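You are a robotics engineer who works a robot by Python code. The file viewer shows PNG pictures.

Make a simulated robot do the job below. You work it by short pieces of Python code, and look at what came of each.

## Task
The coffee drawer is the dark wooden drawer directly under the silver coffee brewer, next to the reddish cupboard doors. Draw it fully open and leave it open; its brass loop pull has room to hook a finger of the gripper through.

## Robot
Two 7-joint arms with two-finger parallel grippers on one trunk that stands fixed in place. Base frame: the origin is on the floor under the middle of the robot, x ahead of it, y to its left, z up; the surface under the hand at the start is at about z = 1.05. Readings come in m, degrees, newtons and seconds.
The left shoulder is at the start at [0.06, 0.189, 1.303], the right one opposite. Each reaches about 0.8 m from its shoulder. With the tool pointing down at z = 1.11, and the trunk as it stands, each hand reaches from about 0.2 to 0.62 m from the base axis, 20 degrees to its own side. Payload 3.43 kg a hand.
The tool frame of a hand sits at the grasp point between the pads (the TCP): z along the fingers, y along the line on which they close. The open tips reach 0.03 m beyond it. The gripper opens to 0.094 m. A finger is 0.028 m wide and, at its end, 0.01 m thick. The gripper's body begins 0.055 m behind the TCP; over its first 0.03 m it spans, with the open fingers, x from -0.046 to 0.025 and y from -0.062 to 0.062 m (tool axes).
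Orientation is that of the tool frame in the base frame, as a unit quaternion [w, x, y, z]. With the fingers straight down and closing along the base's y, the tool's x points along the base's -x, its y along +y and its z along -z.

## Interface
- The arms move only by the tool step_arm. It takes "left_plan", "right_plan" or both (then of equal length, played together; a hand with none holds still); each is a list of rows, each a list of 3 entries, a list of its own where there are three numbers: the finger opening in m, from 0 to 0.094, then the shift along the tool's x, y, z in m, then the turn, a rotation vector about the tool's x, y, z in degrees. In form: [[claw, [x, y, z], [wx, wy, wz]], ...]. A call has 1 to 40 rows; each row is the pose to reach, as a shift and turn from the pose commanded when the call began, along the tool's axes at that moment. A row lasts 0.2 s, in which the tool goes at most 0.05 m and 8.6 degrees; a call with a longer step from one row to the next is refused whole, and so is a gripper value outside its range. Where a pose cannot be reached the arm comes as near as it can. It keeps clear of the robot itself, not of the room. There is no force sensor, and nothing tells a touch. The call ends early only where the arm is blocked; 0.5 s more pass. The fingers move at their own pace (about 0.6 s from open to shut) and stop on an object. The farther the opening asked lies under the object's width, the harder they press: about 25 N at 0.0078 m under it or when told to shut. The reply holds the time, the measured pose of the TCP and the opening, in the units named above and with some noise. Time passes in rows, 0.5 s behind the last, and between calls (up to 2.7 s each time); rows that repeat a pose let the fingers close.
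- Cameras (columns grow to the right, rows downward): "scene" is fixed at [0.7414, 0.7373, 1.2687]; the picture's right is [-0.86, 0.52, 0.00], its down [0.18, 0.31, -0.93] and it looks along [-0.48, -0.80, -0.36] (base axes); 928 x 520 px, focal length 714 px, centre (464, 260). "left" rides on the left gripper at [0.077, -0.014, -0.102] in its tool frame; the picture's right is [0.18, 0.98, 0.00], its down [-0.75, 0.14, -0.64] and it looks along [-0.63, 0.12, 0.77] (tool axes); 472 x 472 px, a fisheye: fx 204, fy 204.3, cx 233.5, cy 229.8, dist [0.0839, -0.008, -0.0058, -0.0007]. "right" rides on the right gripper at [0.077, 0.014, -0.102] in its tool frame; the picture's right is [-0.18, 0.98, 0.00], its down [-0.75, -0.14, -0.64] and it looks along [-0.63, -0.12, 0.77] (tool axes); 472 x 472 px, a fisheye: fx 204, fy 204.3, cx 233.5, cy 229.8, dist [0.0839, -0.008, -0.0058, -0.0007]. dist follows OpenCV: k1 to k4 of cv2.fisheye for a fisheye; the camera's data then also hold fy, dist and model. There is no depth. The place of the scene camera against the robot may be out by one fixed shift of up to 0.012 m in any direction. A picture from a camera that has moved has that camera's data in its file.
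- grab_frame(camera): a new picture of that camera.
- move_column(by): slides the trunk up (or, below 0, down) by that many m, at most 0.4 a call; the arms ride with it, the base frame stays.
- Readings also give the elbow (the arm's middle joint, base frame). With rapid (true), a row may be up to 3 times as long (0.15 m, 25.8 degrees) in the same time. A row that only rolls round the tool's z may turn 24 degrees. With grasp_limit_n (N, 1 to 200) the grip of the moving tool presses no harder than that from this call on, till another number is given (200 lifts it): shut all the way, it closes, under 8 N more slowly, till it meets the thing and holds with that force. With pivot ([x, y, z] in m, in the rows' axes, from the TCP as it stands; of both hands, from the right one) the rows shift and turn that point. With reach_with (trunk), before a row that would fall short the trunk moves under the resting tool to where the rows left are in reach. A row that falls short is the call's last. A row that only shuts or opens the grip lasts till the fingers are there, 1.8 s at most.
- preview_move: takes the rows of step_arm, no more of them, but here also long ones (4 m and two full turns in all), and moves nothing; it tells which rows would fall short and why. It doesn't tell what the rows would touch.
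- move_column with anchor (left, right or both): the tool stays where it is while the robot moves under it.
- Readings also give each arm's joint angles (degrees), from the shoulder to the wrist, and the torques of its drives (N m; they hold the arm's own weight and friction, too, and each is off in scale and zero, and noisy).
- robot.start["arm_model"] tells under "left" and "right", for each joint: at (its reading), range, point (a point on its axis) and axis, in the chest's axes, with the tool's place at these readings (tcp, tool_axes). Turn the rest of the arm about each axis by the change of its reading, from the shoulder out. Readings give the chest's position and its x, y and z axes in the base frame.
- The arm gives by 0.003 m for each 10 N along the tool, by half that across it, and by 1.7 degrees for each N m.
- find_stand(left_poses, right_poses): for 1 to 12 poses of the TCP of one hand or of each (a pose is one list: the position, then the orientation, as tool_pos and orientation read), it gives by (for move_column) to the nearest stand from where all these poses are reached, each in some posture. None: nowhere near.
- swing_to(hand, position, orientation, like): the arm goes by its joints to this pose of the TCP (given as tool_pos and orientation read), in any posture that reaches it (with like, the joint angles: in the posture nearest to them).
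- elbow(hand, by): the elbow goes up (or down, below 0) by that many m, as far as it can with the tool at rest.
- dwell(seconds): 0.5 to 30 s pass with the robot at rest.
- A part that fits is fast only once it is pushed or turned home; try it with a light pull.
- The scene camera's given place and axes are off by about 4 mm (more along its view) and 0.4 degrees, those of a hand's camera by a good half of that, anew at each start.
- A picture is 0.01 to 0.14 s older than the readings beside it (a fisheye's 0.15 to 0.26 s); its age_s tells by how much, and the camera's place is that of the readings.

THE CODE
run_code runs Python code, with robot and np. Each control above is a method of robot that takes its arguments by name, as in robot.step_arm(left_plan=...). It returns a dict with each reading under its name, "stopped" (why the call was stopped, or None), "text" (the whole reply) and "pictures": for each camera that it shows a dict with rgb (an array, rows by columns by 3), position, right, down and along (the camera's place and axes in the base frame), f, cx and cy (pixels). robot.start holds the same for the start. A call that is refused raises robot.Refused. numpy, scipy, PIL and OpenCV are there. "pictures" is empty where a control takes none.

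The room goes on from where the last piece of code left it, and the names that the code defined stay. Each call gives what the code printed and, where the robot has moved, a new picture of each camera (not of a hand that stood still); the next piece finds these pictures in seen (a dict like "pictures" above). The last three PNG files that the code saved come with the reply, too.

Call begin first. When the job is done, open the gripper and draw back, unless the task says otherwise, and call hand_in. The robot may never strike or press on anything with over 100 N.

Request:
begin()

```text
The code runs in /workdir/runs/start0.
t: 0.0
left_tool_pos: [0.3701, 0.3308, 1.0676]
left_orientation: [-0.001, 0.0, 1.0, 0.0]
left_grip_width: 0.0942
left_joint angles: [24.5, 28.0, 22.8, 110.2, 0.0, 19.0, -24.6]
left_joint torques: [-0.23, -11.21, -7.5, -2.78, 0.04, -0.08, -0.01]
left_elbow: [0.2585, 0.2774, 1.5163]
right_tool_pos: [0.3085, -0.2763, 1.099]
right_orientation: [-0.002, 0.001, 1.0, 0.0]
right_grip_width: 0.094
right_joint angles: [19.5, 12.2, 27.8, 125.6, -0.1, 14.4, -19.4]
right_joint torques: [0.84, -7.39, -6.01, -2.08, 0.02, -0.06, 0.08]
right_elbow: [0.2148, -0.2431, 1.5567]
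trunk travel left (down, up): [-0.875, 0.115]
chest position: [0.0012, 0.0013, 1.302]
chest axes: [[1.0, 0.0004, -0.0013], [-0.0004, 1.0, -0.0002], [0.0013, 0.0002, 1.0]]
at 0 s; pictures: scene, right, left
```

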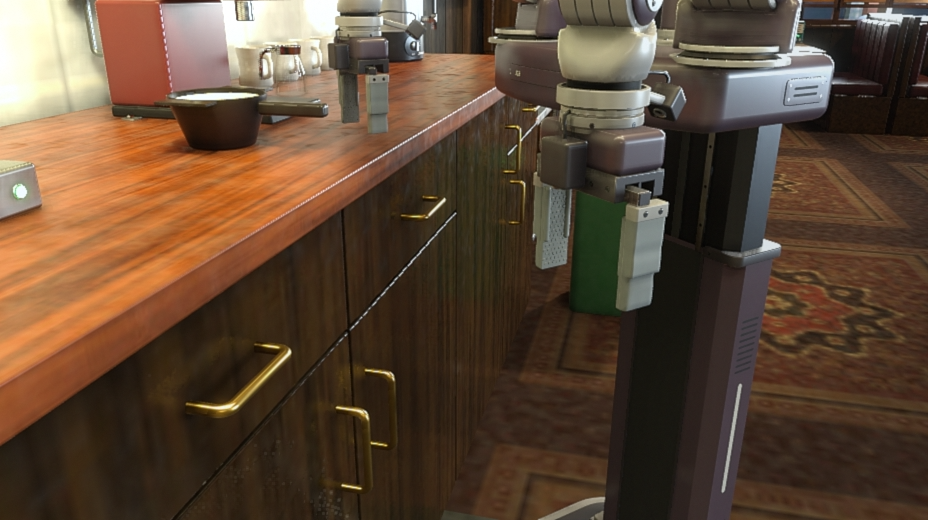

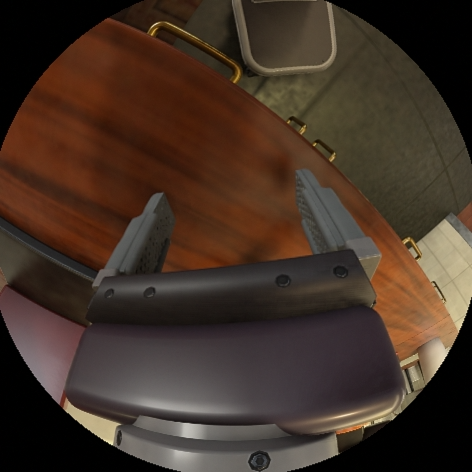

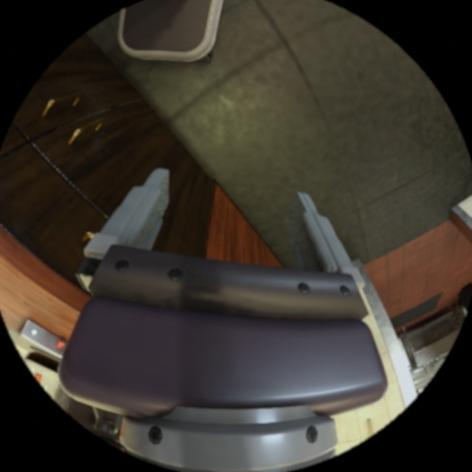

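```python
from PIL import Image
import cv2, json
s=robot.start
print(s.keys())
for k,v in s['pictures'].items():
    print(k,{a:(b if a!='rgb' else b.shape) for a,b in v.items()})
print(s['arm_model'])
def save(p,name,scale=2):
    im=Image.fromarray(p['rgb']); im=im.resize((im.width*scale,im.height*scale),Image.BICUBIC); im.save(name)
for k,v in s['pictures'].items(): save(v,k+'.png')
```

```text
dict_keys(['stopped', 'text', 't', 'left_tool_pos', 'left_orientation', 'left_grip_width', 'left_joint angles', 'left_joint torques', 'left_elbow', 'right_tool_pos', 'right_orientation', 'right_grip_width', 'right_joint angles', 'right_joint torques', 'right_elbow', 'trunk travel left (down, up)', 'chest position', 'chest axes', 'pictures', 'arm_model'])
scene {'position': array([0.7414, 0.7373, 1.2687]), 'right': array([-0.8566,  0.516 ,  0.    ]), 'down': array([ 0.1839,  0.3054, -0.9343]), 'along': array([-0.4821, -0.8003, -0.3565]), 'f': 714.3, 'cx': 464.0, 'cy': 260.0, 'age_s': 0.043, 'rgb': (520, 928, 3)}
right {'position': array([ 0.2317, -0.2622,  1.2005]), 'right': array([1.843e-01, 9.829e-01, 1.000e-04]), 'down': array([ 0.7542, -0.1414,  0.6412]), 'along': array([ 0.6303, -0.1181, -0.7674]), 'f': 204.0, 'cx': 233.5, 'cy': 229.8, 'fy': 204.3, 'dist': array([ 0.0839, -0.008 , -0.0058, -0.0007]), 'model': 'fisheye', 'age_s': 0.206, 'rgb': (472, 472, 3)}
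left {'position': array([0.2936, 0.3167, 1.1693]), 'right': array([-1.838e-01,  9.829e-01, -4.000e-04]), 'down': array([0.7535, 0.1412, 0.642 ]), 'along': array([ 0.6312,  0.1177, -0.7667]), 'f': 204.0, 'cx': 233.5, 'cy': 229.8, 'fy': 204.3, 'dist': array([ 0.0839, -0.008 , -0.0058, -0.0007]), 'model': 'fisheye', 'age_s': 0.191, 'rgb': (472, 472, 3)}
{'left': {'at': [24.51, 27.96, 22.85, 110.17, 0.02, 19.0, -24.56], 'range': [[-129.0, 129.0], [-18.0, 155.0], [-26.0, 95.0], [2.0, 147.0], [-164.0, 164.0], [-115.0, 55.0], [-172.0, 172.0]], 'point': [[0.0585, 0.1886, -0.0995], [0.0583, 0.1886, 0.0005], [0.1259, 0.2194, 0.1408], [0.2577, 0.2795, 0.2145], [0.3133, 0.3049, 0.144], [0.368, 0.3298, -0.0298], [0.3681, 0.3298, -0.0998]], 'axis': [[-0.0013, -0.0002, 1.0], [-0.4149, 0.9099, -0.0003], [-0.4149, 0.9099, -0.0003], [-0.4149, 0.9099, -0.0003], [-0.2977, -0.1354, 0.945], [-0.4151, 0.9098, -0.0004], [-0.0016, -0.0002, 1.0]], 'slides': [False, False, False, False, False, False, False], 'tcp': [0.3683, 0.3298, -0.2348], 'tool_axes': [[-1.0, 0.0005, -0.0016], [0.0005, 1.0, 0.0002], [0.0016, 0.0002, -1.0]]}, 'right': {'at': [19.47, 12.23, 27.77, 125.61, -0.05, 14.36, -19.39], 'range': [[-129.0, 129.0], [-18.0, 155.0], [-26.0, 95.0], [2.0, 147.0], [-164.0, 164.0], [-115.0, 55.0], [-172.0, 172.0]], 'point': [[0.0585, -0.1891, -0.0996], [0.0583, -0.1891, 0.0004], [0.0898, -0.2003, 0.1556], [0.211, -0.2432, 0.2551], [0.263, -0.2616, 0.1799], [0.3063, -0.2768, 0.0018], [0.3064, -0.2768, -0.0682]], 'axis': [[0.0013, 0.0002, -1.0], [0.3333, 0.9428, 0.0006], [0.3333, 0.9428, 0.0006], [0.3333, 0.9428, 0.0006], [0.2355, -0.0826, -0.9684], [0.3324, 0.9431, 0.0004], [0.0016, -0.0002, -1.0]], 'slides': [False, False, False, False, False, False, False], 'tcp': [0.3066, -0.2768, -0.2032], 'tool_axes':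 [[-1.0, 0.0005, -0.0016], [0.0005, 1.0, -0.0002], [0.0016, -0.0002, -1.0]]}}
at 0 s; pictures: scene.png, right.png, left.png
```

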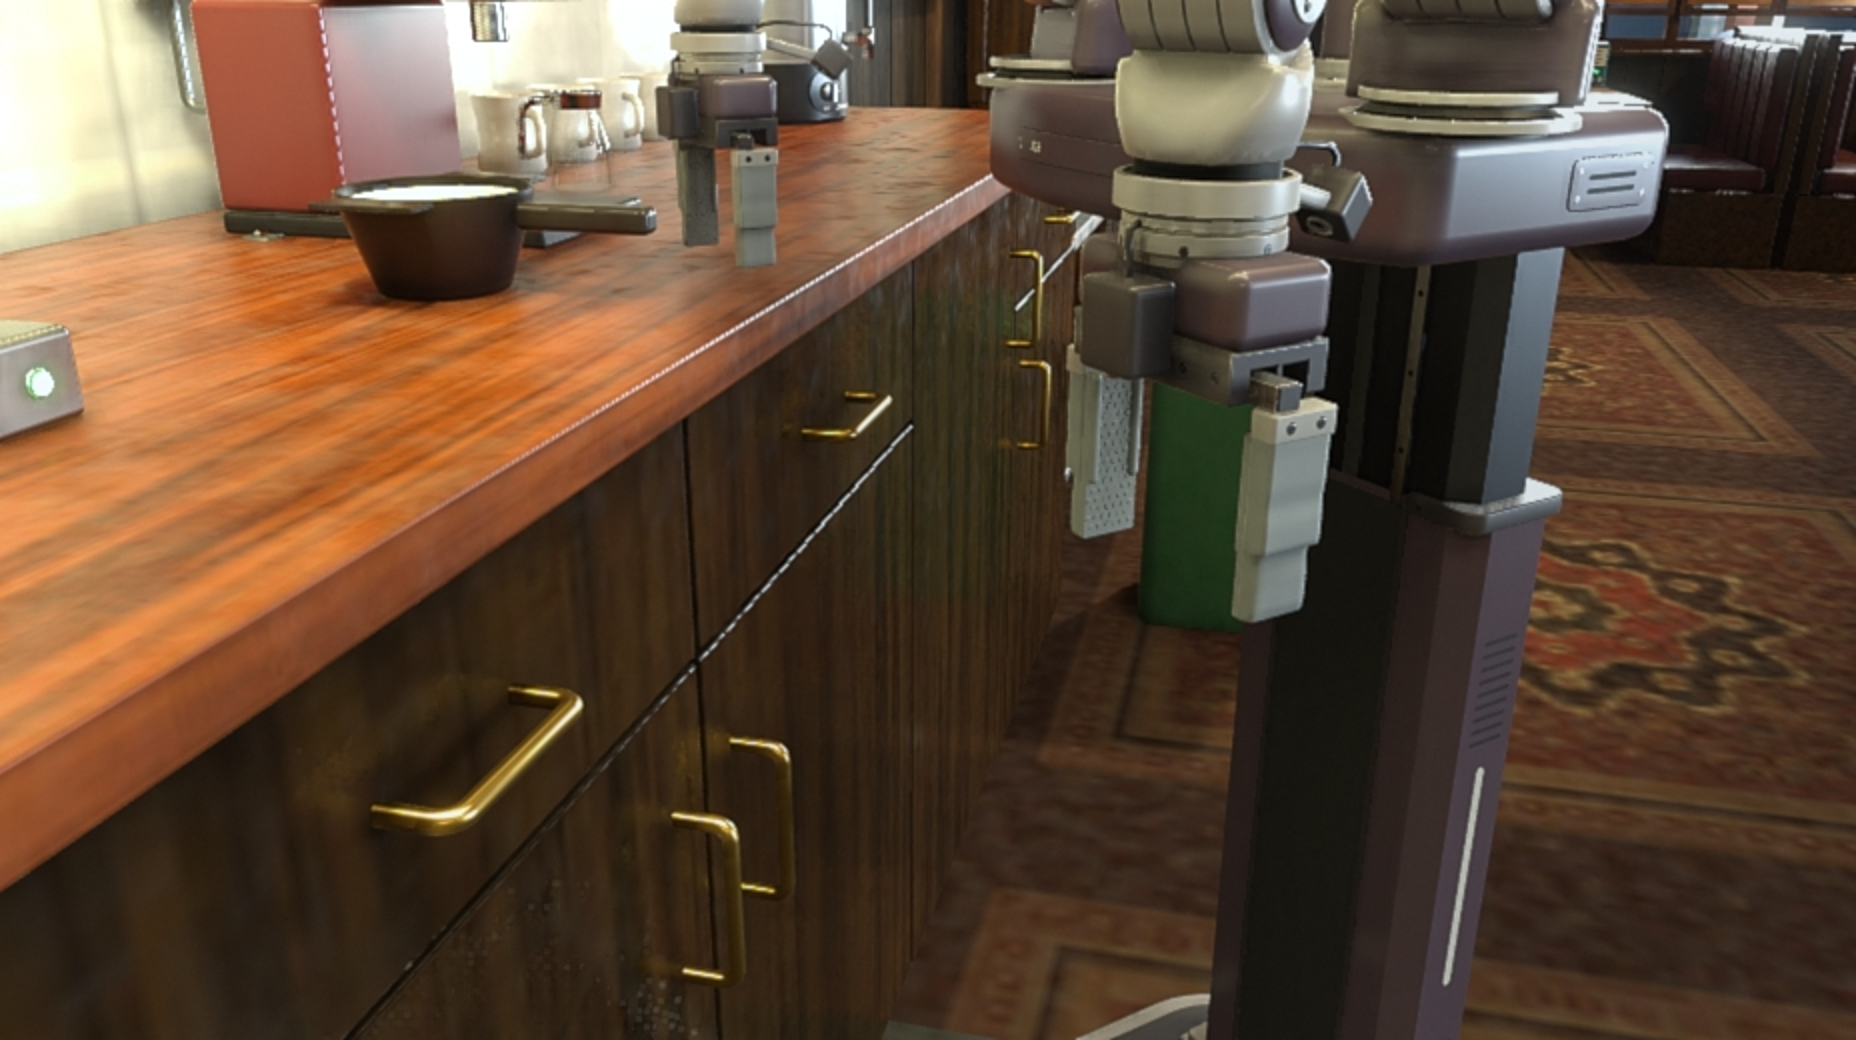

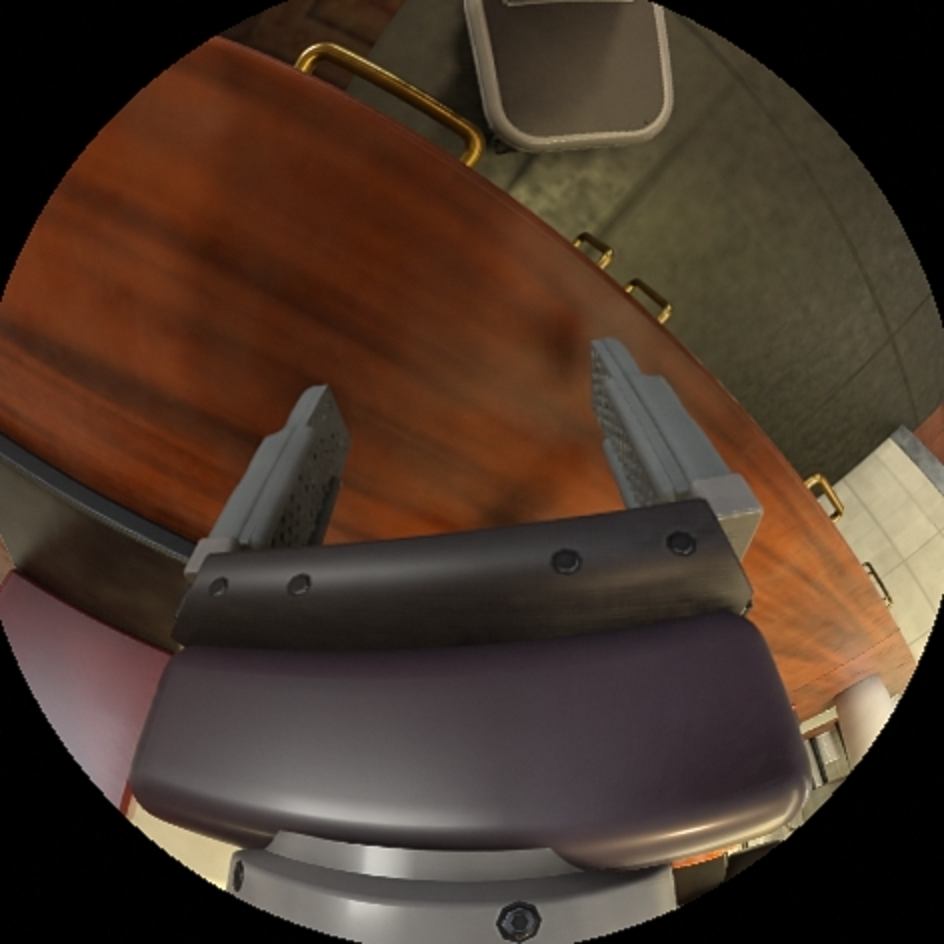

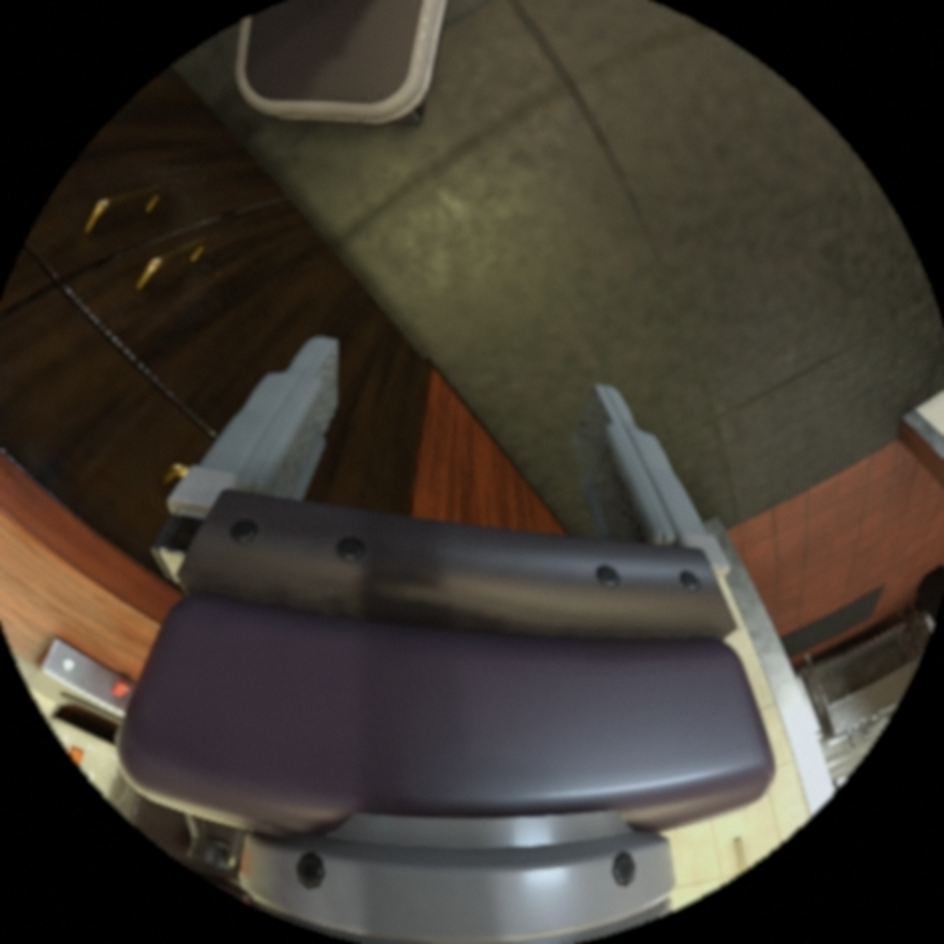

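```python
from scipy.spatial.transform import Rotation as R
def ray(p,u,v):
    if p.get('model')=='fisheye':
        K=np.array([[p['f'],0,p['cx']],[0,p['fy'],p['cy']],[0,0,1.]])
        xd=(u-p['cx'])/p['f']; yd=(v-p['cy'])/p['fy']; td=np.hypot(xd,yd); k=p['dist']
        t=td
        for i in range(30):
            f=t*(1+k[0]*t**2+k[1]*t**4+k[2]*t**6+k[3]*t**8)-td
            df=1+3*k[0]*t**2+5*k[1]*t**4+7*k[2]*t**6+9*k[3]*t**8
            t-=f/df
        d=np.array([np.sin(t)*xd/td,np.sin(t)*yd/td,np.cos(t)])
    else:
        d=np.array([(u-p['cx'])/p['f'],(v-p['cy'])/p['f'],1.])
    d=d[0]*np.array(p['right'])+d[1]*np.array(p['down'])+d[2]*np.array(p['along'])
    return np.array(p['position']),d/np.linalg.norm(d)
def proj(p,X):
    d=np.array(X)-p['position']; x,y,z=d@p['right'],d@p['down'],d@p['along']
    if p.get('model')=='fisheye':
        r=np.hypot(x,y); t=np.arctan2(r,z); k=p['dist']
        td=t*(1+k[0]*t**2+k[1]*t**4+k[2]*t**6+k[3]*t**8)
        return np.array([p['cx']+p['f']*td*x/r,p['cy']+p['fy']*td*y/r])
    return np.array([p['cx']+p['f']*x/z,p['cy']+p['f']*y/z])
def onz(p,u,v,z):
    o,d=ray(p,u,v); return o+d*(z-o[2])/d[2]
def tri(rays):
    A=np.zeros((3,3));b=np.zeros(3)
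    for o,d in rays:
        M=np.eye(3)-np.outer(d,d);A+=M;b+=M@o
    X=np.linalg.solve(A,b)
    return X,[float(np.linalg.norm(np.cross(X-o,d))) for o,d in rays]
np.set_printoptions(precision=4,suppress=True)
P0=s['pictures']
for uv in [(0,385),(250,235),(495,88)]: print('edge',onz(P0['scene'],*uv,1.05))
for uv in [(110,19),(235,83),(300,135),(400,240)]: print('edgeR',onz(P0['right'],*uv,1.05))
print('brewer corner',onz(P0['scene'],41,205,1.05),onz(P0['scene'],0,219,1.05))
print('pot',onz(P0['scene'],224,147,1.05))
print('handle2',tri([ray(P0['scene'],444,199),ray(P0['right'],158,24)]),tri([ray(P0['scene'],428,216),ray(P0['right'],239,68)]))
print('handle1',tri([ray(P0['scene'],288,350),ray(P0['right'],409,240)]),tri([ray(P0['scene'],228,412),ray(P0['right'],420,254)]))
print('door',tri([ray(P0['scene'],391,375),ray(P0['left'],51,102)]),tri([ray(P0['scene'],364,413),ray(P0['left'],78,131)]))
print('floor', onz(P0['left'],88,34,0),onz(P0['left'],217,182,0),onz(P0['left'],282,266,0))
```

```text
edge [0.7862 0.2822 1.05  ]
edge [0.5848 0.0851 1.05  ]
edge [-0.1957 -0.6785  1.05  ]
edgeR [ 0.1625 -0.3321  1.05  ]
edgeR [ 0.2324 -0.2613  1.05  ]
edgeR [ 0.2751 -0.2205  1.05  ]
edgeR [ 0.409  -0.0874  1.05  ]
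brewer corner [ 0.7499 -0.1307  1.05  ] [ 0.7875 -0.0953  1.05  ]
pot [ 0.5073 -0.3337  1.05  ]
handle2 (array([ 0.1358, -0.336 ,  0.9155]), [0.000690077153454807, 0.0006900771534548057]) (array([ 0.215 , -0.2521,  0.9188]), [0.0006917870237590112, 0.0006917870237590272])
handle1 (array([0.5621, 0.0892, 0.924 ]), [0.0015216006282440645, 0.0015216006282439654]) (array([0.6396, 0.1684, 0.9188]), [0.0015551402577550727, 0.0015551402577548487])
door (array([ 0.3518, -0.1158,  0.7274]), [0.003208403829626667, 0.003208403829626487]) (array([ 0.4275, -0.0396,  0.7281]), [0.004517219393803237, 0.004517219393803374])
floor [ 0.0598 -0.5186  0.    ] [0.888 0.321 0.   ] [1.5933 1.0038 0.    ]
at 0 s; pictures: none, as the robot has not moved
```

```python
last=s
def q2R(q): return R.from_quat([q[1],q[2],q[3],q[0]])
def R2q(r):
    q=r.as_quat(); return [float(q[3]),float(q[0]),float(q[1]),float(q[2])]
def pose(h,r=None):
    r=r or last
    return np.array(r[h+'_tool_pos']),q2R(r[h+'_orientation'])
def rows(h,p1,R1,g,step=0.03,ang=6,frm=None,n=None,hold=0):
    p0,R0=frm or pose(h)
    dp=R0.inv().apply(np.array(p1)-p0); dr=(R0.inv()*R1).as_rotvec(degrees=True)
    n=n or max(1,int(np.ceil(max(np.linalg.norm(dp)/step,np.linalg.norm(dr)/ang))))
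    out=[[float(g),(dp*i/n).tolist(),(dr*i/n).tolist()] for i in range(1,n+1)]
    return out+[out[-1]]*hold
def brief(r,h):
    print('t',r['t'],'stopped',r['stopped'],h,r[h+'_tool_pos'],r[h+'_orientation'],'g',r[h+'_grip_width'],'\n  q',r[h+'_joint angles'],'\n  tau',r[h+'_joint torques'],'elbow',r[h+'_elbow'],'chest',r['chest position'])
def go(h,p1,R1,g,**k):
    global last
    r=robot.step_arm(**{h+'_plan':rows(h,p1,R1,g,**k)}); last=r; brief(r,h); return r
def frame(z,x):
    z=np.array(z,float);z/=np.linalg.norm(z);x=np.array(x,float);x-=z*(x@z);x/=np.linalg.norm(x)
    return R.from_matrix(np.c_[x,np.cross(z,x),z])
T=np.array([0.714,0.700,0]);T/=np.linalg.norm(T);N=np.array([-T[1],T[0],0]);Z=np.array([0,0,1.])
def W(a,n,z): return a*T+n*N+z*Z
def L(p): return np.array([p@T,p@N,p[2]])
p,Rr=pose('right')
go('right',p+[0,0,0.10],Rr,0.094)
for tilt in (60,75,90):
    th=np.radians(tilt)
    Rl=frame(-N*np.sin(th)-Z*np.cos(th),Z)
    pv=robot.preview_move(left_plan=rows('left',W(0.50,-0.12,1.12),Rl,0.094))
    print(tilt,pv['text'])
```

```text
t 2.0 stopped None right [0.3099, -0.278, 1.1991] [-0.002, 0.001, 1.0, 0.0] g 0.094 
  q [19.9, -0.4, 17.1, 127.7, -0.1, 35.7, -19.9] 
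  tau [0.48, -6.12, -6.02, -3.64, -0.04, 0.01, 0.15] elbow [0.133, -0.2121, 1.6056] chest [0.0001, 0.0009, 1.3022]
60 left hand would fall short: row 18, 19, 20, 21, 22, 23, 24 (row 18: joint 6 at its end (1 is at the shoulder); short by 0.004 m and 5.0 degrees; another posture of the arm reaches the last pose; with reach_with the robot looks for a place from which the rows are in reach)
75 left hand would fall short: row 12, 13, 14, 15, 16, 17, 18, 19, 20, 21, 22, 23, 24, 25 (row 12: joint 6 at its end (1 is at the shoulder); short by 0.007 m and 7.0 degrees; another posture of the arm reaches the last pose; with reach_with the robot looks for a place from which the rows are in reach)
90 left hand would fall short: row 9, 10, 11, 12, 13, 14, 15, 16, 17, 18, 19, 20, 21, 22, 23, 24, 25 (row 9: joint 6 at its end (1 is at the shoulder); short by 0.004 m and 5.0 degrees; another posture of the arm reaches the last pose; with reach_with the robot looks for a place from which the rows are in reach)
at 2 s; pictures: scene, right
```

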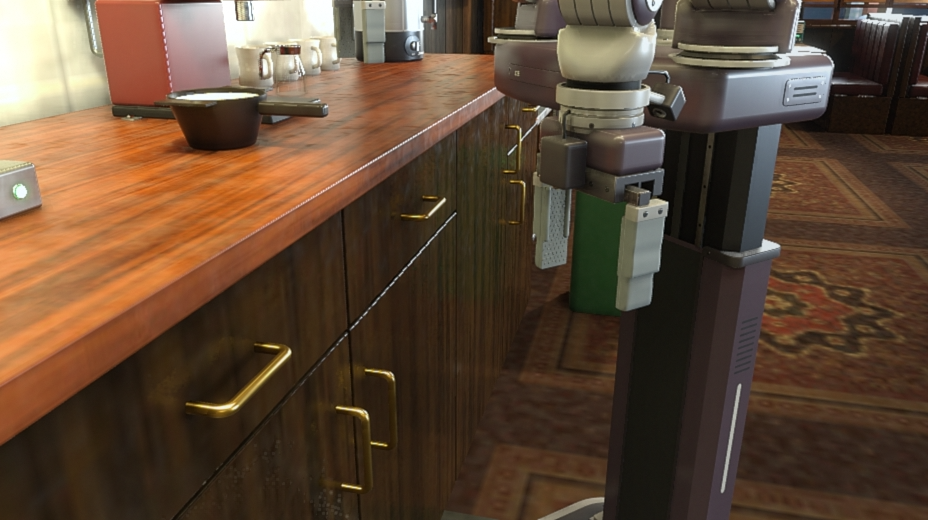

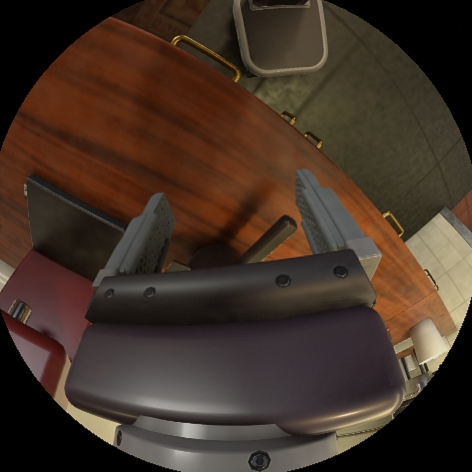

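```python
AM=s['arm_model']
def fk(h,q,chest=None):
    m=AM[h]; Rm=np.eye(3); t=np.zeros(3); pts=[]
    for i in range(7):
        ax=np.array(m['axis'][i]);ax=ax/np.linalg.norm(ax);pt=np.array(m['point'][i])
        pts.append(Rm@pt+t)
        Ri=R.from_rotvec(ax*np.radians(q[i]-m['at'][i])).as_matrix()
        t=Rm@(pt-Ri@pt)+t; Rm=Rm@Ri
    c=np.array(chest if chest is not None else last['chest position'])
    return Rm@np.array(m['tcp'])+t+c, R.from_matrix(Rm@np.array(m['tool_axes']).T), np.array(pts)+c
print(fk('right',last['right_joint angles'])[0])
for tilt in (30,45,60):
  for xs,nm in ((-Z,'cam below'),(T,'cam +T'),(-T,'cam -T')):
    th=np.radians(tilt)
    Rl=frame(-N*np.sin(th)-Z*np.cos(th),xs)
    pv=robot.preview_move(left_plan=rows('left',W(0.50,-0.10,1.10),Rl,0.094))
    print(tilt,nm,pv['text'])
```

```text
[ 0.3057 -0.2779  1.199 ]
30 cam below every row is in reach
30 cam +T left hand would fall short: row 20, 21, 22, 23 (row 20: joint 2, 3, 7 at its end (1 is at the shoulder); short by 0.003 m and 6.0 degrees; another posture of the arm reaches the last pose; with reach_with the robot looks for a place from which the rows are in reach)
30 cam -T every row is in reach
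45 cam below every row is in reach
45 cam +T left hand would fall short: row 15, 16, 17, 18, 19, 20, 21, 22, 23, 24 (row 15: joint 2, 7 at its end (1 is at the shoulder); short by 0.002 m and 3.0 degrees; another posture of the arm reaches the last pose; with reach_with the robot looks for a place from which the rows are in reach)
45 cam -T every row is in reach
60 cam below left hand would fall short: row 13 (row 13: joint 6 at its end (1 is at the shoulder); short by 0.007 m and 6.0 degrees; another posture of the arm reaches the last pose; with reach_with the robot looks for a place from which the rows are in reach)
60 cam +T left hand would fall short: row 12, 13, 14, 15, 16, 17, 18, 19, 20, 21, 22, 23, 24 (row 12: joint 2, 7 at its end (1 is at the shoulder); short by 0.004 m and 7.0 degrees; another posture of the arm reaches the last pose; with reach_with the robot looks for a place from which the rows are in reach)
60 cam -T left hand would fall short: row 13 (row 13: joint 6 at its end (1 is at the shoulder); short by 0.008 m and 7.0 degrees; another posture of the arm reaches the last pose; with reach_with the robot looks for a place from which the rows are in reach)
at 2 s; pictures: scene
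```

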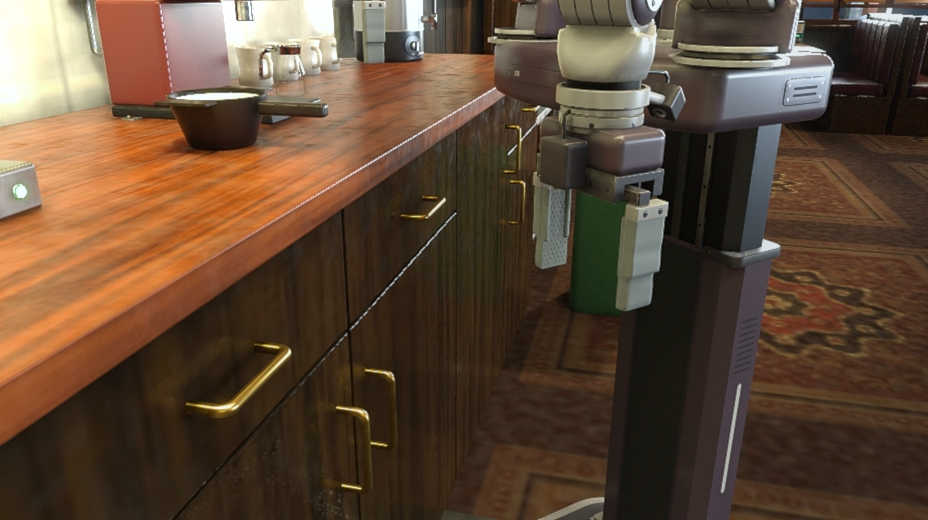

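```python
th=np.radians(45)
Rl=frame(-N*np.sin(th)-Z*np.cos(th),-T)
print(robot.preview_move(left_plan=rows('left',W(0.46,-0.14,1.10),Rl,0.094))['text'])
r=go('left',W(0.46,-0.14,1.10),Rl,0.094,hold=2)
PA=r['pictures']; print(PA.keys())
save(PA['left'],'left.png')
```

```text
every row is in reach
t 5.5 stopped None left [0.424, 0.2229, 1.0994] [0.147, -0.348, 0.855, -0.354] g 0.0942 
  q [27.5, 14.9, 47.7, 103.8, 93.2, 42.7, -71.1] 
  tau [-0.36, -9.69, -7.63, -2.62, 0.19, 0.74, 0.02] elbow [0.2326, 0.2809, 1.4989] chest [-0.0001, 0.0008, 1.3022]
dict_keys([])
Traceback (most recent call last):
  File "code5", line 7, in <module>
    save(PA['left'],'left.png')
         ~~^^^^^^^^
KeyError: 'left'
at 6 s; pictures: scene, left
```

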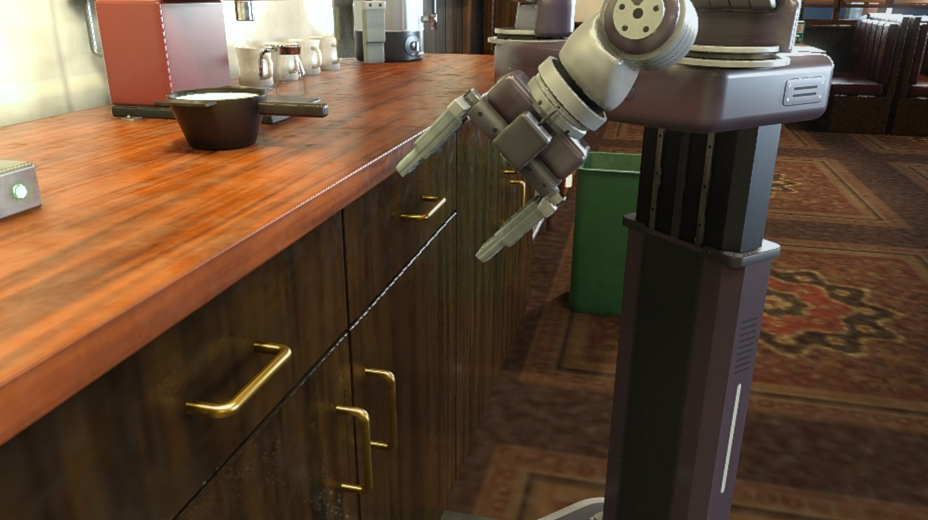

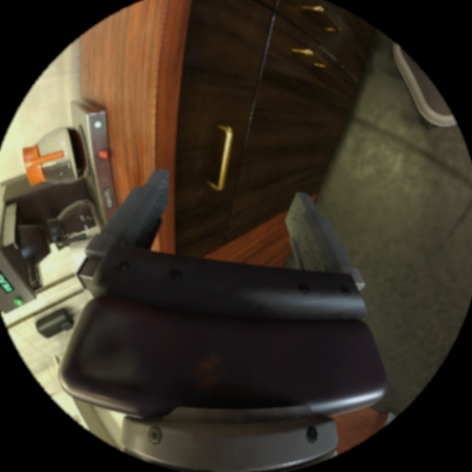

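```python
PA=dict(seen)
def crop(p,u0,v0,u1,v1,sc,name,marks=[],gain=1.0):
    im=cv2.resize(p['rgb'][v0:v1,u0:u1],None,fx=sc,fy=sc,interpolation=cv2.INTER_CUBIC)
    if gain!=1: im=(255*(im/255.)**(1/gain)).astype(np.uint8)
    im=np.ascontiguousarray(im)
    for X in marks:
        uv=proj(p,X); cv2.circle(im,(int((uv[0]-u0+.5)*sc),int((uv[1]-v0+.5)*sc)),2,(0,255,255),-1)
    Image.fromarray(im).save(name)
def rect(p,look,name,f=500,w=900,h=700,up=Z,gain=1.3):
    look=np.array(look,float);look/=np.linalg.norm(look);rt=np.cross(look,up);rt/=np.linalg.norm(rt);dn=np.cross(look,rt)
    uu,vv=np.meshgrid(np.arange(w)-w/2,np.arange(h)-h/2)
    d=uu[...,None]/f*rt+vv[...,None]/f*dn+look
    x,y,z=d@p['right'],d@p['down'],d@p['along'];r=np.hypot(x,y);t=np.arctan2(r,z);k=p['dist']
    td=t*(1+k[0]*t**2+k[1]*t**4+k[2]*t**6+k[3]*t**8)
    im=cv2.remap(p['rgb'],(p['cx']+p['f']*td*x/r).astype('f'),(p['cy']+p['fy']*td*y/r).astype('f'),cv2.INTER_CUBIC)
    im=(255*(im/255.)**(1/gain)).astype(np.uint8)
    Image.fromarray(im).save(name)
rect(PA['left'],-N+0.5*T-0.3*Z,'rect.png',f=420)
crop(PA['scene'],160,320,320,440,7,'c1.png',gain=1.3)
crop(PA['left'],150,90,290,230,7,'c2.png',gain=1.3)
```

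```text
at 6 s; pictures: rect.png, c1.png, c2.png
```

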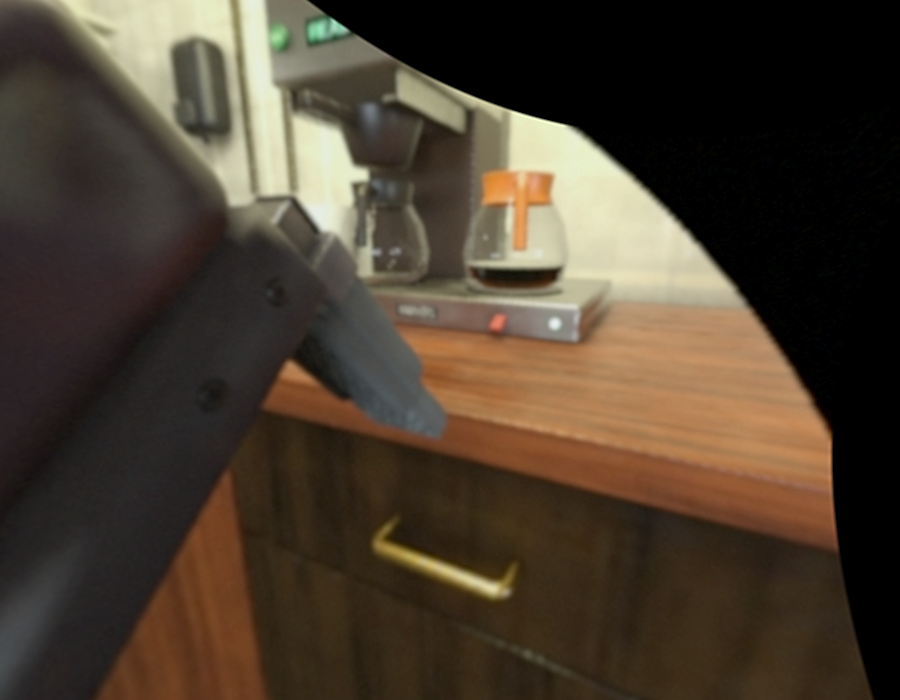

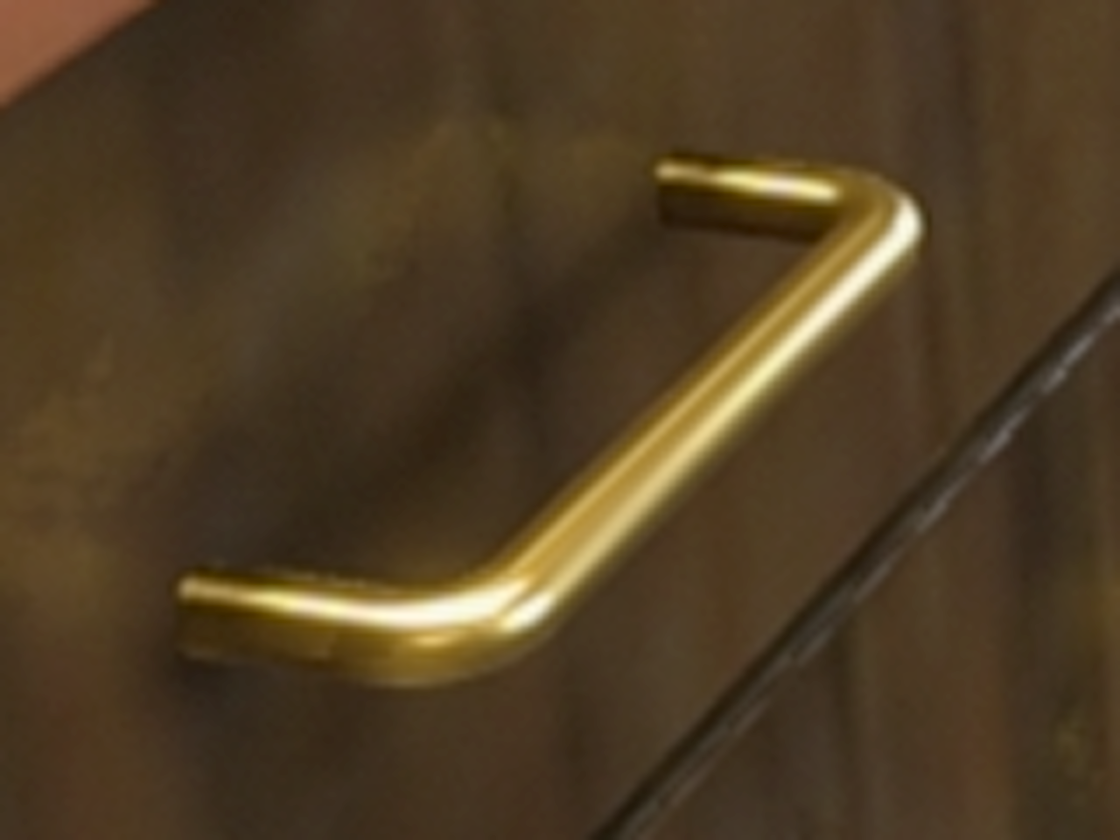

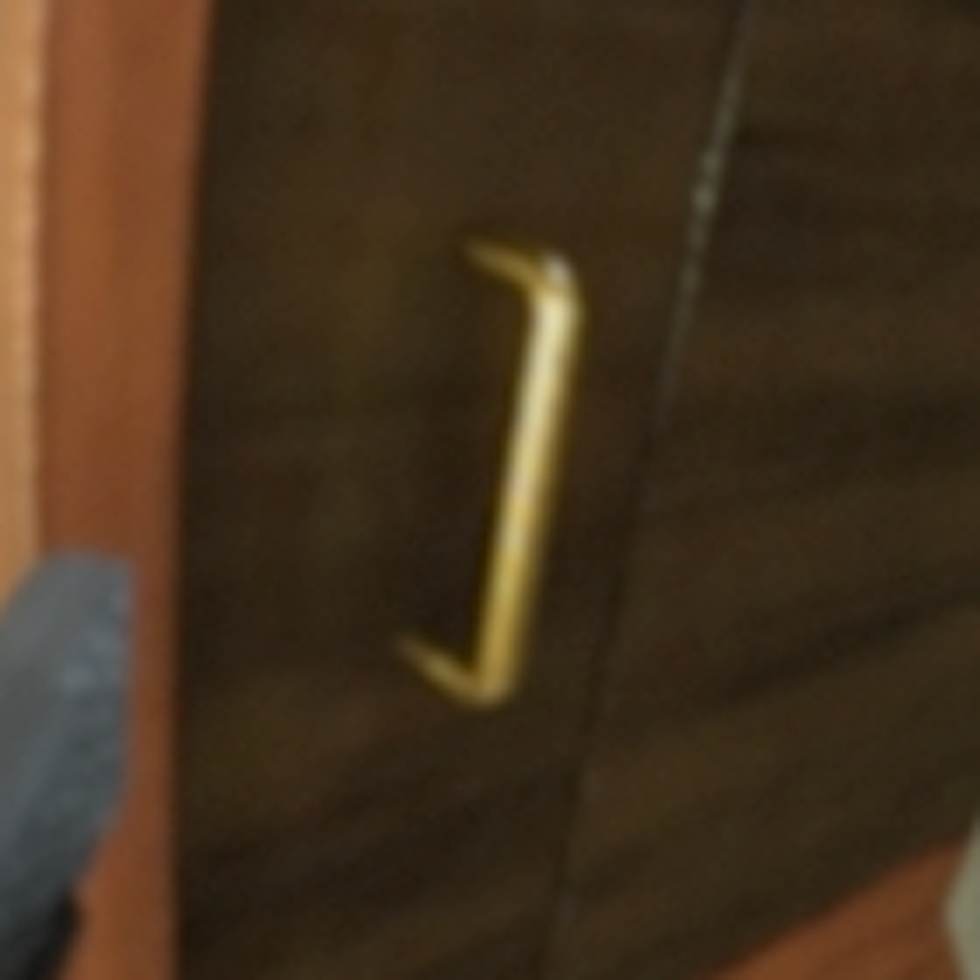

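```python
def c(u0,v0,sc,x,y): return (u0+x/sc-.5,v0+y/sc-.5)
S=lambda x,y: ray(PA['scene'],*c(160,320,7,x,y))
Lf=lambda x,y: ray(PA['left'],*c(150,90,7,x,y))
for nm,a,b in (('foot far',S(660,195),Lf(465,250)),('foot near',S(182,617),Lf(402,648)),('corner far',S(915,208),Lf(562,270)),('corner near',S(455,650),Lf(492,705))):
    X,e=tri([a,b]);print(nm,X,L(X),e)
def onn(rr,n):
    o,d=rr; return L(o+d*(n-o@N)/(d@N))
for nf in (-0.37,-0.375):
    print('face',nf)
    for uv in [(342,211),(348,331),(175,518),(456,212),(456,132)]: print(' scene',uv,onn(ray(PA['scene'],*uv),nf))
    for uv in [(274,12),(250,118),(229,240),(178,256)]: print(' left',uv,onn(ray(PA['left'],*uv),nf))
for uv in [(0,385),(250,235),(495,88)]: print('edge',L(onz(P0['scene'],*uv,1.05)))
for uv in [(110,19),(235,83),(300,135),(400,240)]: print('edgeR',L(onz(P0['right'],*uv,1.05)))
print('edgeL',L(onz(PA['left'],*c(150,90,7,38,200),1.05)),L(onz(PA['left'],*c(150,90,7,35,480),1.05)))
print('lower edge',onn(ray(PA['scene'],0,445),-0.349),onn(ray(PA['scene'],342,211),-0.349),onn(Lf(190,300),-0.349))
```

```text
foot far [0.5882 0.0643 0.9214] [ 0.465  -0.3659  0.9214] [0.0009847661235612042, 0.0009847661235611743]
foot near [0.6724 0.1483 0.924 ] [ 0.584  -0.3649  0.924 ] [0.00026412099868625567, 0.0002641209986863955]
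corner far [0.5579 0.0881 0.9225] [ 0.46   -0.3277  0.9225] [0.00015469729877903073, 0.00015469729877908608]
corner near [0.6446 0.1757 0.924 ] [ 0.5833 -0.3258  0.924 ] [0.0009867511126060863, 0.0009867511126061602]
face -0.37
 scene (342, 211) [ 0.2213 -0.37    0.9965]
 scene (348, 331) [ 0.2266 -0.37    0.825 ]
 scene (175, 518) [ 0.614  -0.37    0.8273]
 scene (456, 212) [-0.3463 -0.37    0.8267]
 scene (456, 132) [-0.3489 -0.37    0.9951]
 left (274, 12) [ 0.2261 -0.37    0.8221]
 left (250, 118) [ 0.4517 -0.37    0.8227]
 left (229, 240) [ 0.824  -0.37    0.7982]
 left (178, 256) [ 0.7769 -0.37    0.9908]
face -0.375
 scene (342, 211) [ 0.2104 -0.375   0.9929]
 scene (348, 331) [ 0.2157 -0.375   0.8192]
 scene (175, 518) [ 0.6083 -0.375   0.8214]
 scene (456, 212) [-0.3648 -0.375   0.8208]
 scene (456, 132) [-0.3673 -0.375   0.9914]
 left (274, 12) [ 0.2235 -0.375   0.816 ]
 left (250, 118) [ 0.4529 -0.375   0.8165]
 left (229, 240) [ 0.8315 -0.375   0.7917]
 left (178, 256) [ 0.7836 -0.375   0.9875]
edge [ 0.759  -0.3489  1.05  ]
edge [ 0.4772 -0.3486  1.05  ]
edge [-0.6147 -0.3475  1.05  ]
edgeR [-0.1165 -0.3509  1.05  ]
edgeR [-0.017  -0.3493  1.05  ]
edgeR [ 0.0421 -0.35    1.05  ]
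edgeR [ 0.2309 -0.3488  1.05  ]
edgeL [ 0.4432 -0.3486  1.05  ] [ 0.5032 -0.3494  1.05  ]
lower edge [ 0.7686 -0.349   1.0147] [ 0.2672 -0.349   1.0116] [ 0.4675 -0.349   1.0132]
at 6 s; pictures: none, as the robot has not moved
```

```python
th=np.radians(15)
RH=frame(-N*np.sin(th)-Z*np.cos(th),-T); zt=RH.apply([0,0,1]); yt=RH.apply([0,1,0])
def tcp(a,n,z,back=0): return W(a,n,z)+0.047*yt-back*zt
p0,R0=pose('left')
def rel(p1,R1,g=0.094,frm=None):
    p0,R0=frm or pose('left')
    return [g,R0.inv().apply(p1-p0).tolist(),(R0.inv()*R1).as_rotvec(degrees=True).tolist()]
so=tcp(0.523,-0.30,0.923,0.06)
plan=[rel(so,RH),rel(tcp(0.523,-0.34,0.923,0.06),RH),rel(tcp(0.523,-0.34,0.923),RH)]+[rel(tcp(0.523,n,0.923),RH) for n in np.arange(-0.3,0.21,0.05)]
print(robot.preview_move(left_plan=plan)['text'])
print(L(so))
r=go('left',so,RH,0.094,step=0.02,ang=4,hold=2)
```

```text
every row is in reach
[ 0.523  -0.2391  0.9688]
t 8.4 stopped None left [0.5425, 0.1914, 0.9662] [0.048, -0.374, 0.918, -0.122] g 0.0942 
  q [5.4, 63.0, 6.2, 86.4, 38.9, 18.9, 2.5] 
  tau [-0.21, -16.09, -8.46, -3.15, 0.19, -0.14, -0.06] elbow [0.3608, 0.2155, 1.3983] chest [0.0026, -0.0003, 1.3034]
at 8 s; pictures: scene, left
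```

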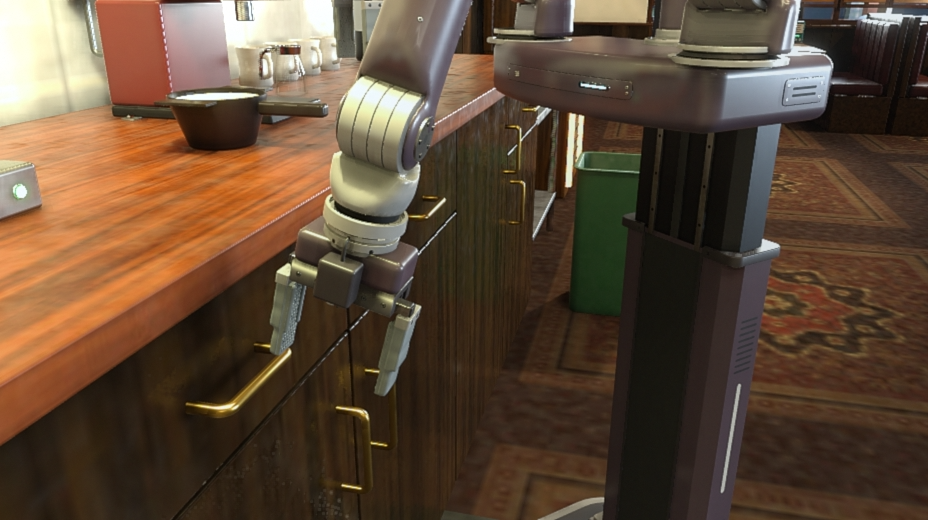

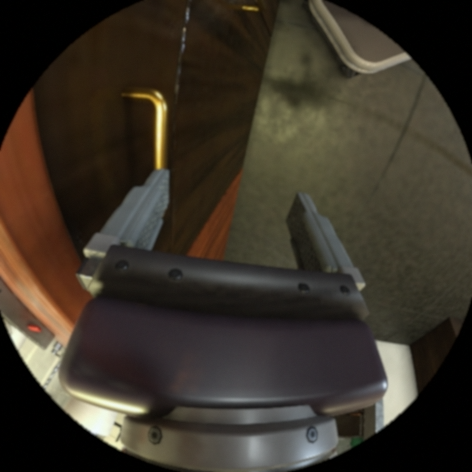

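```python
PB=dict(seen)
def marks(nb=-0.328,nf=-0.366,zb=0.923,d=0):
    p,Rr=pose('left'); g=last['left_grip_width']/2
    M=[W(a,nb+d,zb) for a in np.linspace(0.463,0.584,9)]+[W(a,n+d,zb) for a in (0.463,0.584) for n in (nf,(nf+nb)/2)]
    M+=[p+Rr.apply([x,sg*y,0.03]) for x in (-.014,.014) for y in (g,g+0.01) for sg in (-1,1)]
    return M
crop(PB['scene'],160,240,440,440,4,'c1.png',marks(),gain=1.3)
crop(PB['left'],80,60,330,260,4,'c2.png',marks(),gain=1.3)
print(L(pose('left')[0]), (pose('left')[1].inv()*RH).as_rotvec(degrees=True))
```

```text
[ 0.5214 -0.2431  0.9662] [-0.067  -0.2052 -0.073 ]
at 8 s; pictures: c1.png, c2.png
```

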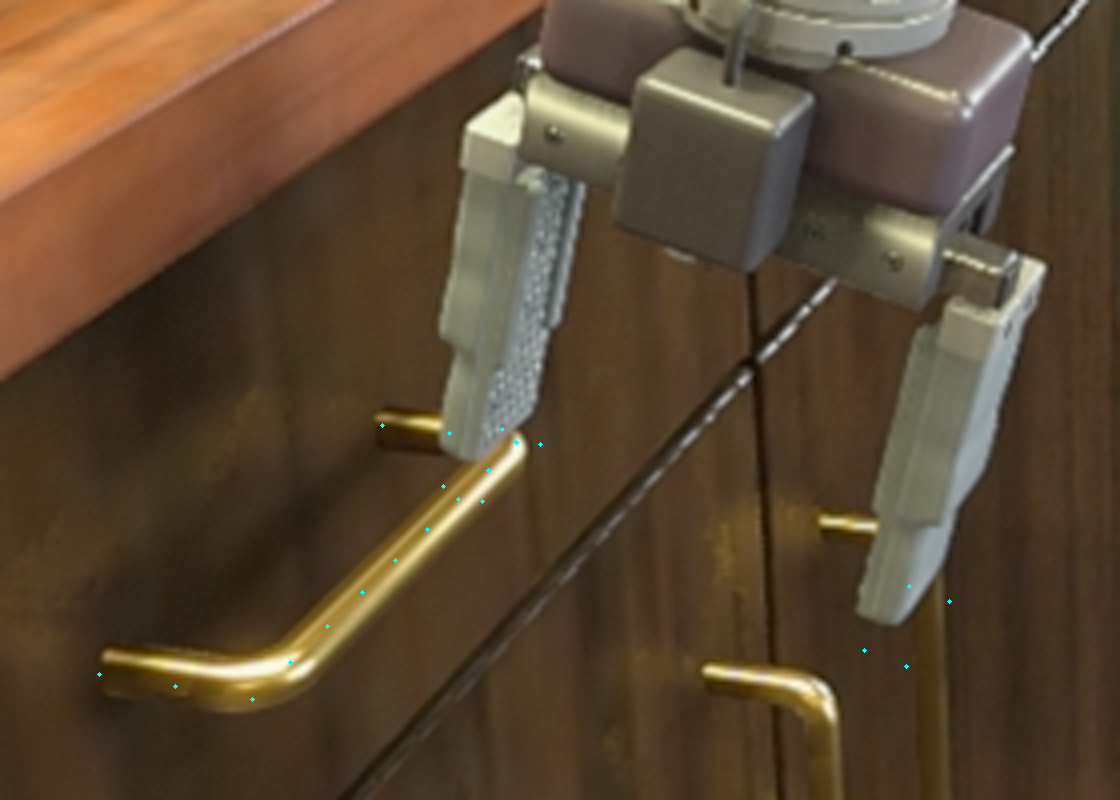

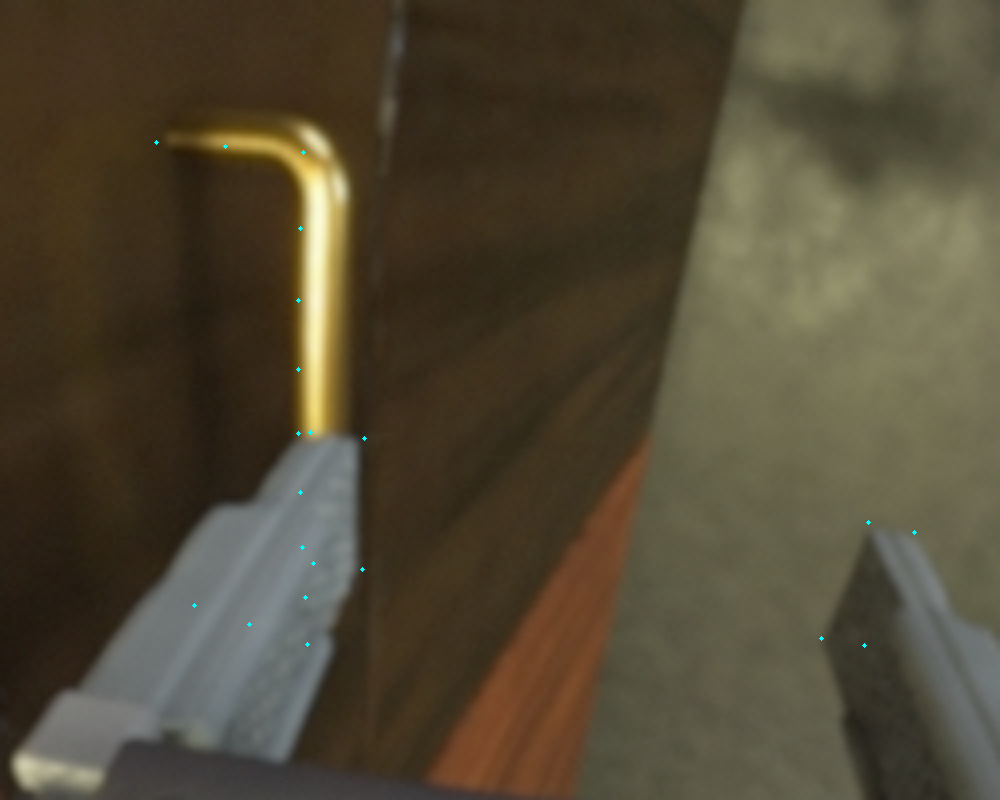

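```python
rs=[robot.dwell(seconds=0.5) for i in range(6)]
for r in rs: print(L(np.array(r['left_tool_pos'])),r['left_orientation'],r['left_joint torques'],r['chest position'])
last=rs[-1]
def tips(p,Rr,g=0.047): return [p+Rr.apply([x,sg*y,0.03]) for x in (-.014,.014) for y in (g,g+0.01) for sg in (-1,1)]
crop(P0['scene'],510,200,690,330,6,'c1.png',tips(*pose('left',s)))
crop(P0['scene'],320,80,410,150,10,'c2.png',tips(*pose('right',s)))
crop(PA['scene'],380,140,540,280,6,'c3.png',tips(np.array([0.424, 0.2229, 1.0994]),q2R([0.147, -0.348, 0.855, -0.354])))
```

```text
[ 0.5222 -0.2426  0.968 ] [0.048, -0.374, 0.918, -0.122] [-0.21, -15.71, -8.59, -3.47, 0.16, -0.08, -0.03] [0.0025, -0.0003, 1.3034]
[ 0.522  -0.2426  0.9681] [0.048, -0.374, 0.918, -0.122] [-0.28, -15.65, -8.65, -3.46, 0.14, -0.08, -0.01] [0.0025, -0.0003, 1.3034]
[ 0.522  -0.2426  0.9681] [0.048, -0.374, 0.918, -0.122] [-0.2, -15.68, -8.66, -3.43, 0.13, -0.09, -0.01] [0.0024, -0.0003, 1.3034]
[ 0.522  -0.2426  0.9681] [0.048, -0.374, 0.918, -0.122] [-0.22, -15.7, -8.65, -3.46, 0.14, -0.08, -0.01] [0.0025, -0.0003, 1.3034]
[ 0.522  -0.2426  0.9681] [0.048, -0.374, 0.918, -0.122] [-0.27, -15.7, -8.64, -3.39, 0.13, -0.08, -0.03] [0.0025, -0.0003, 1.3034]
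[ 0.522  -0.2426  0.9681] [0.048, -0.374, 0.918, -0.122] [-0.19, -15.64, -8.64, -3.42, 0.13, -0.09, 0.0] [0.0025, -0.0003, 1.3034]
at 11 s; pictures: scene, c1.png, c2.png, c3.png
```

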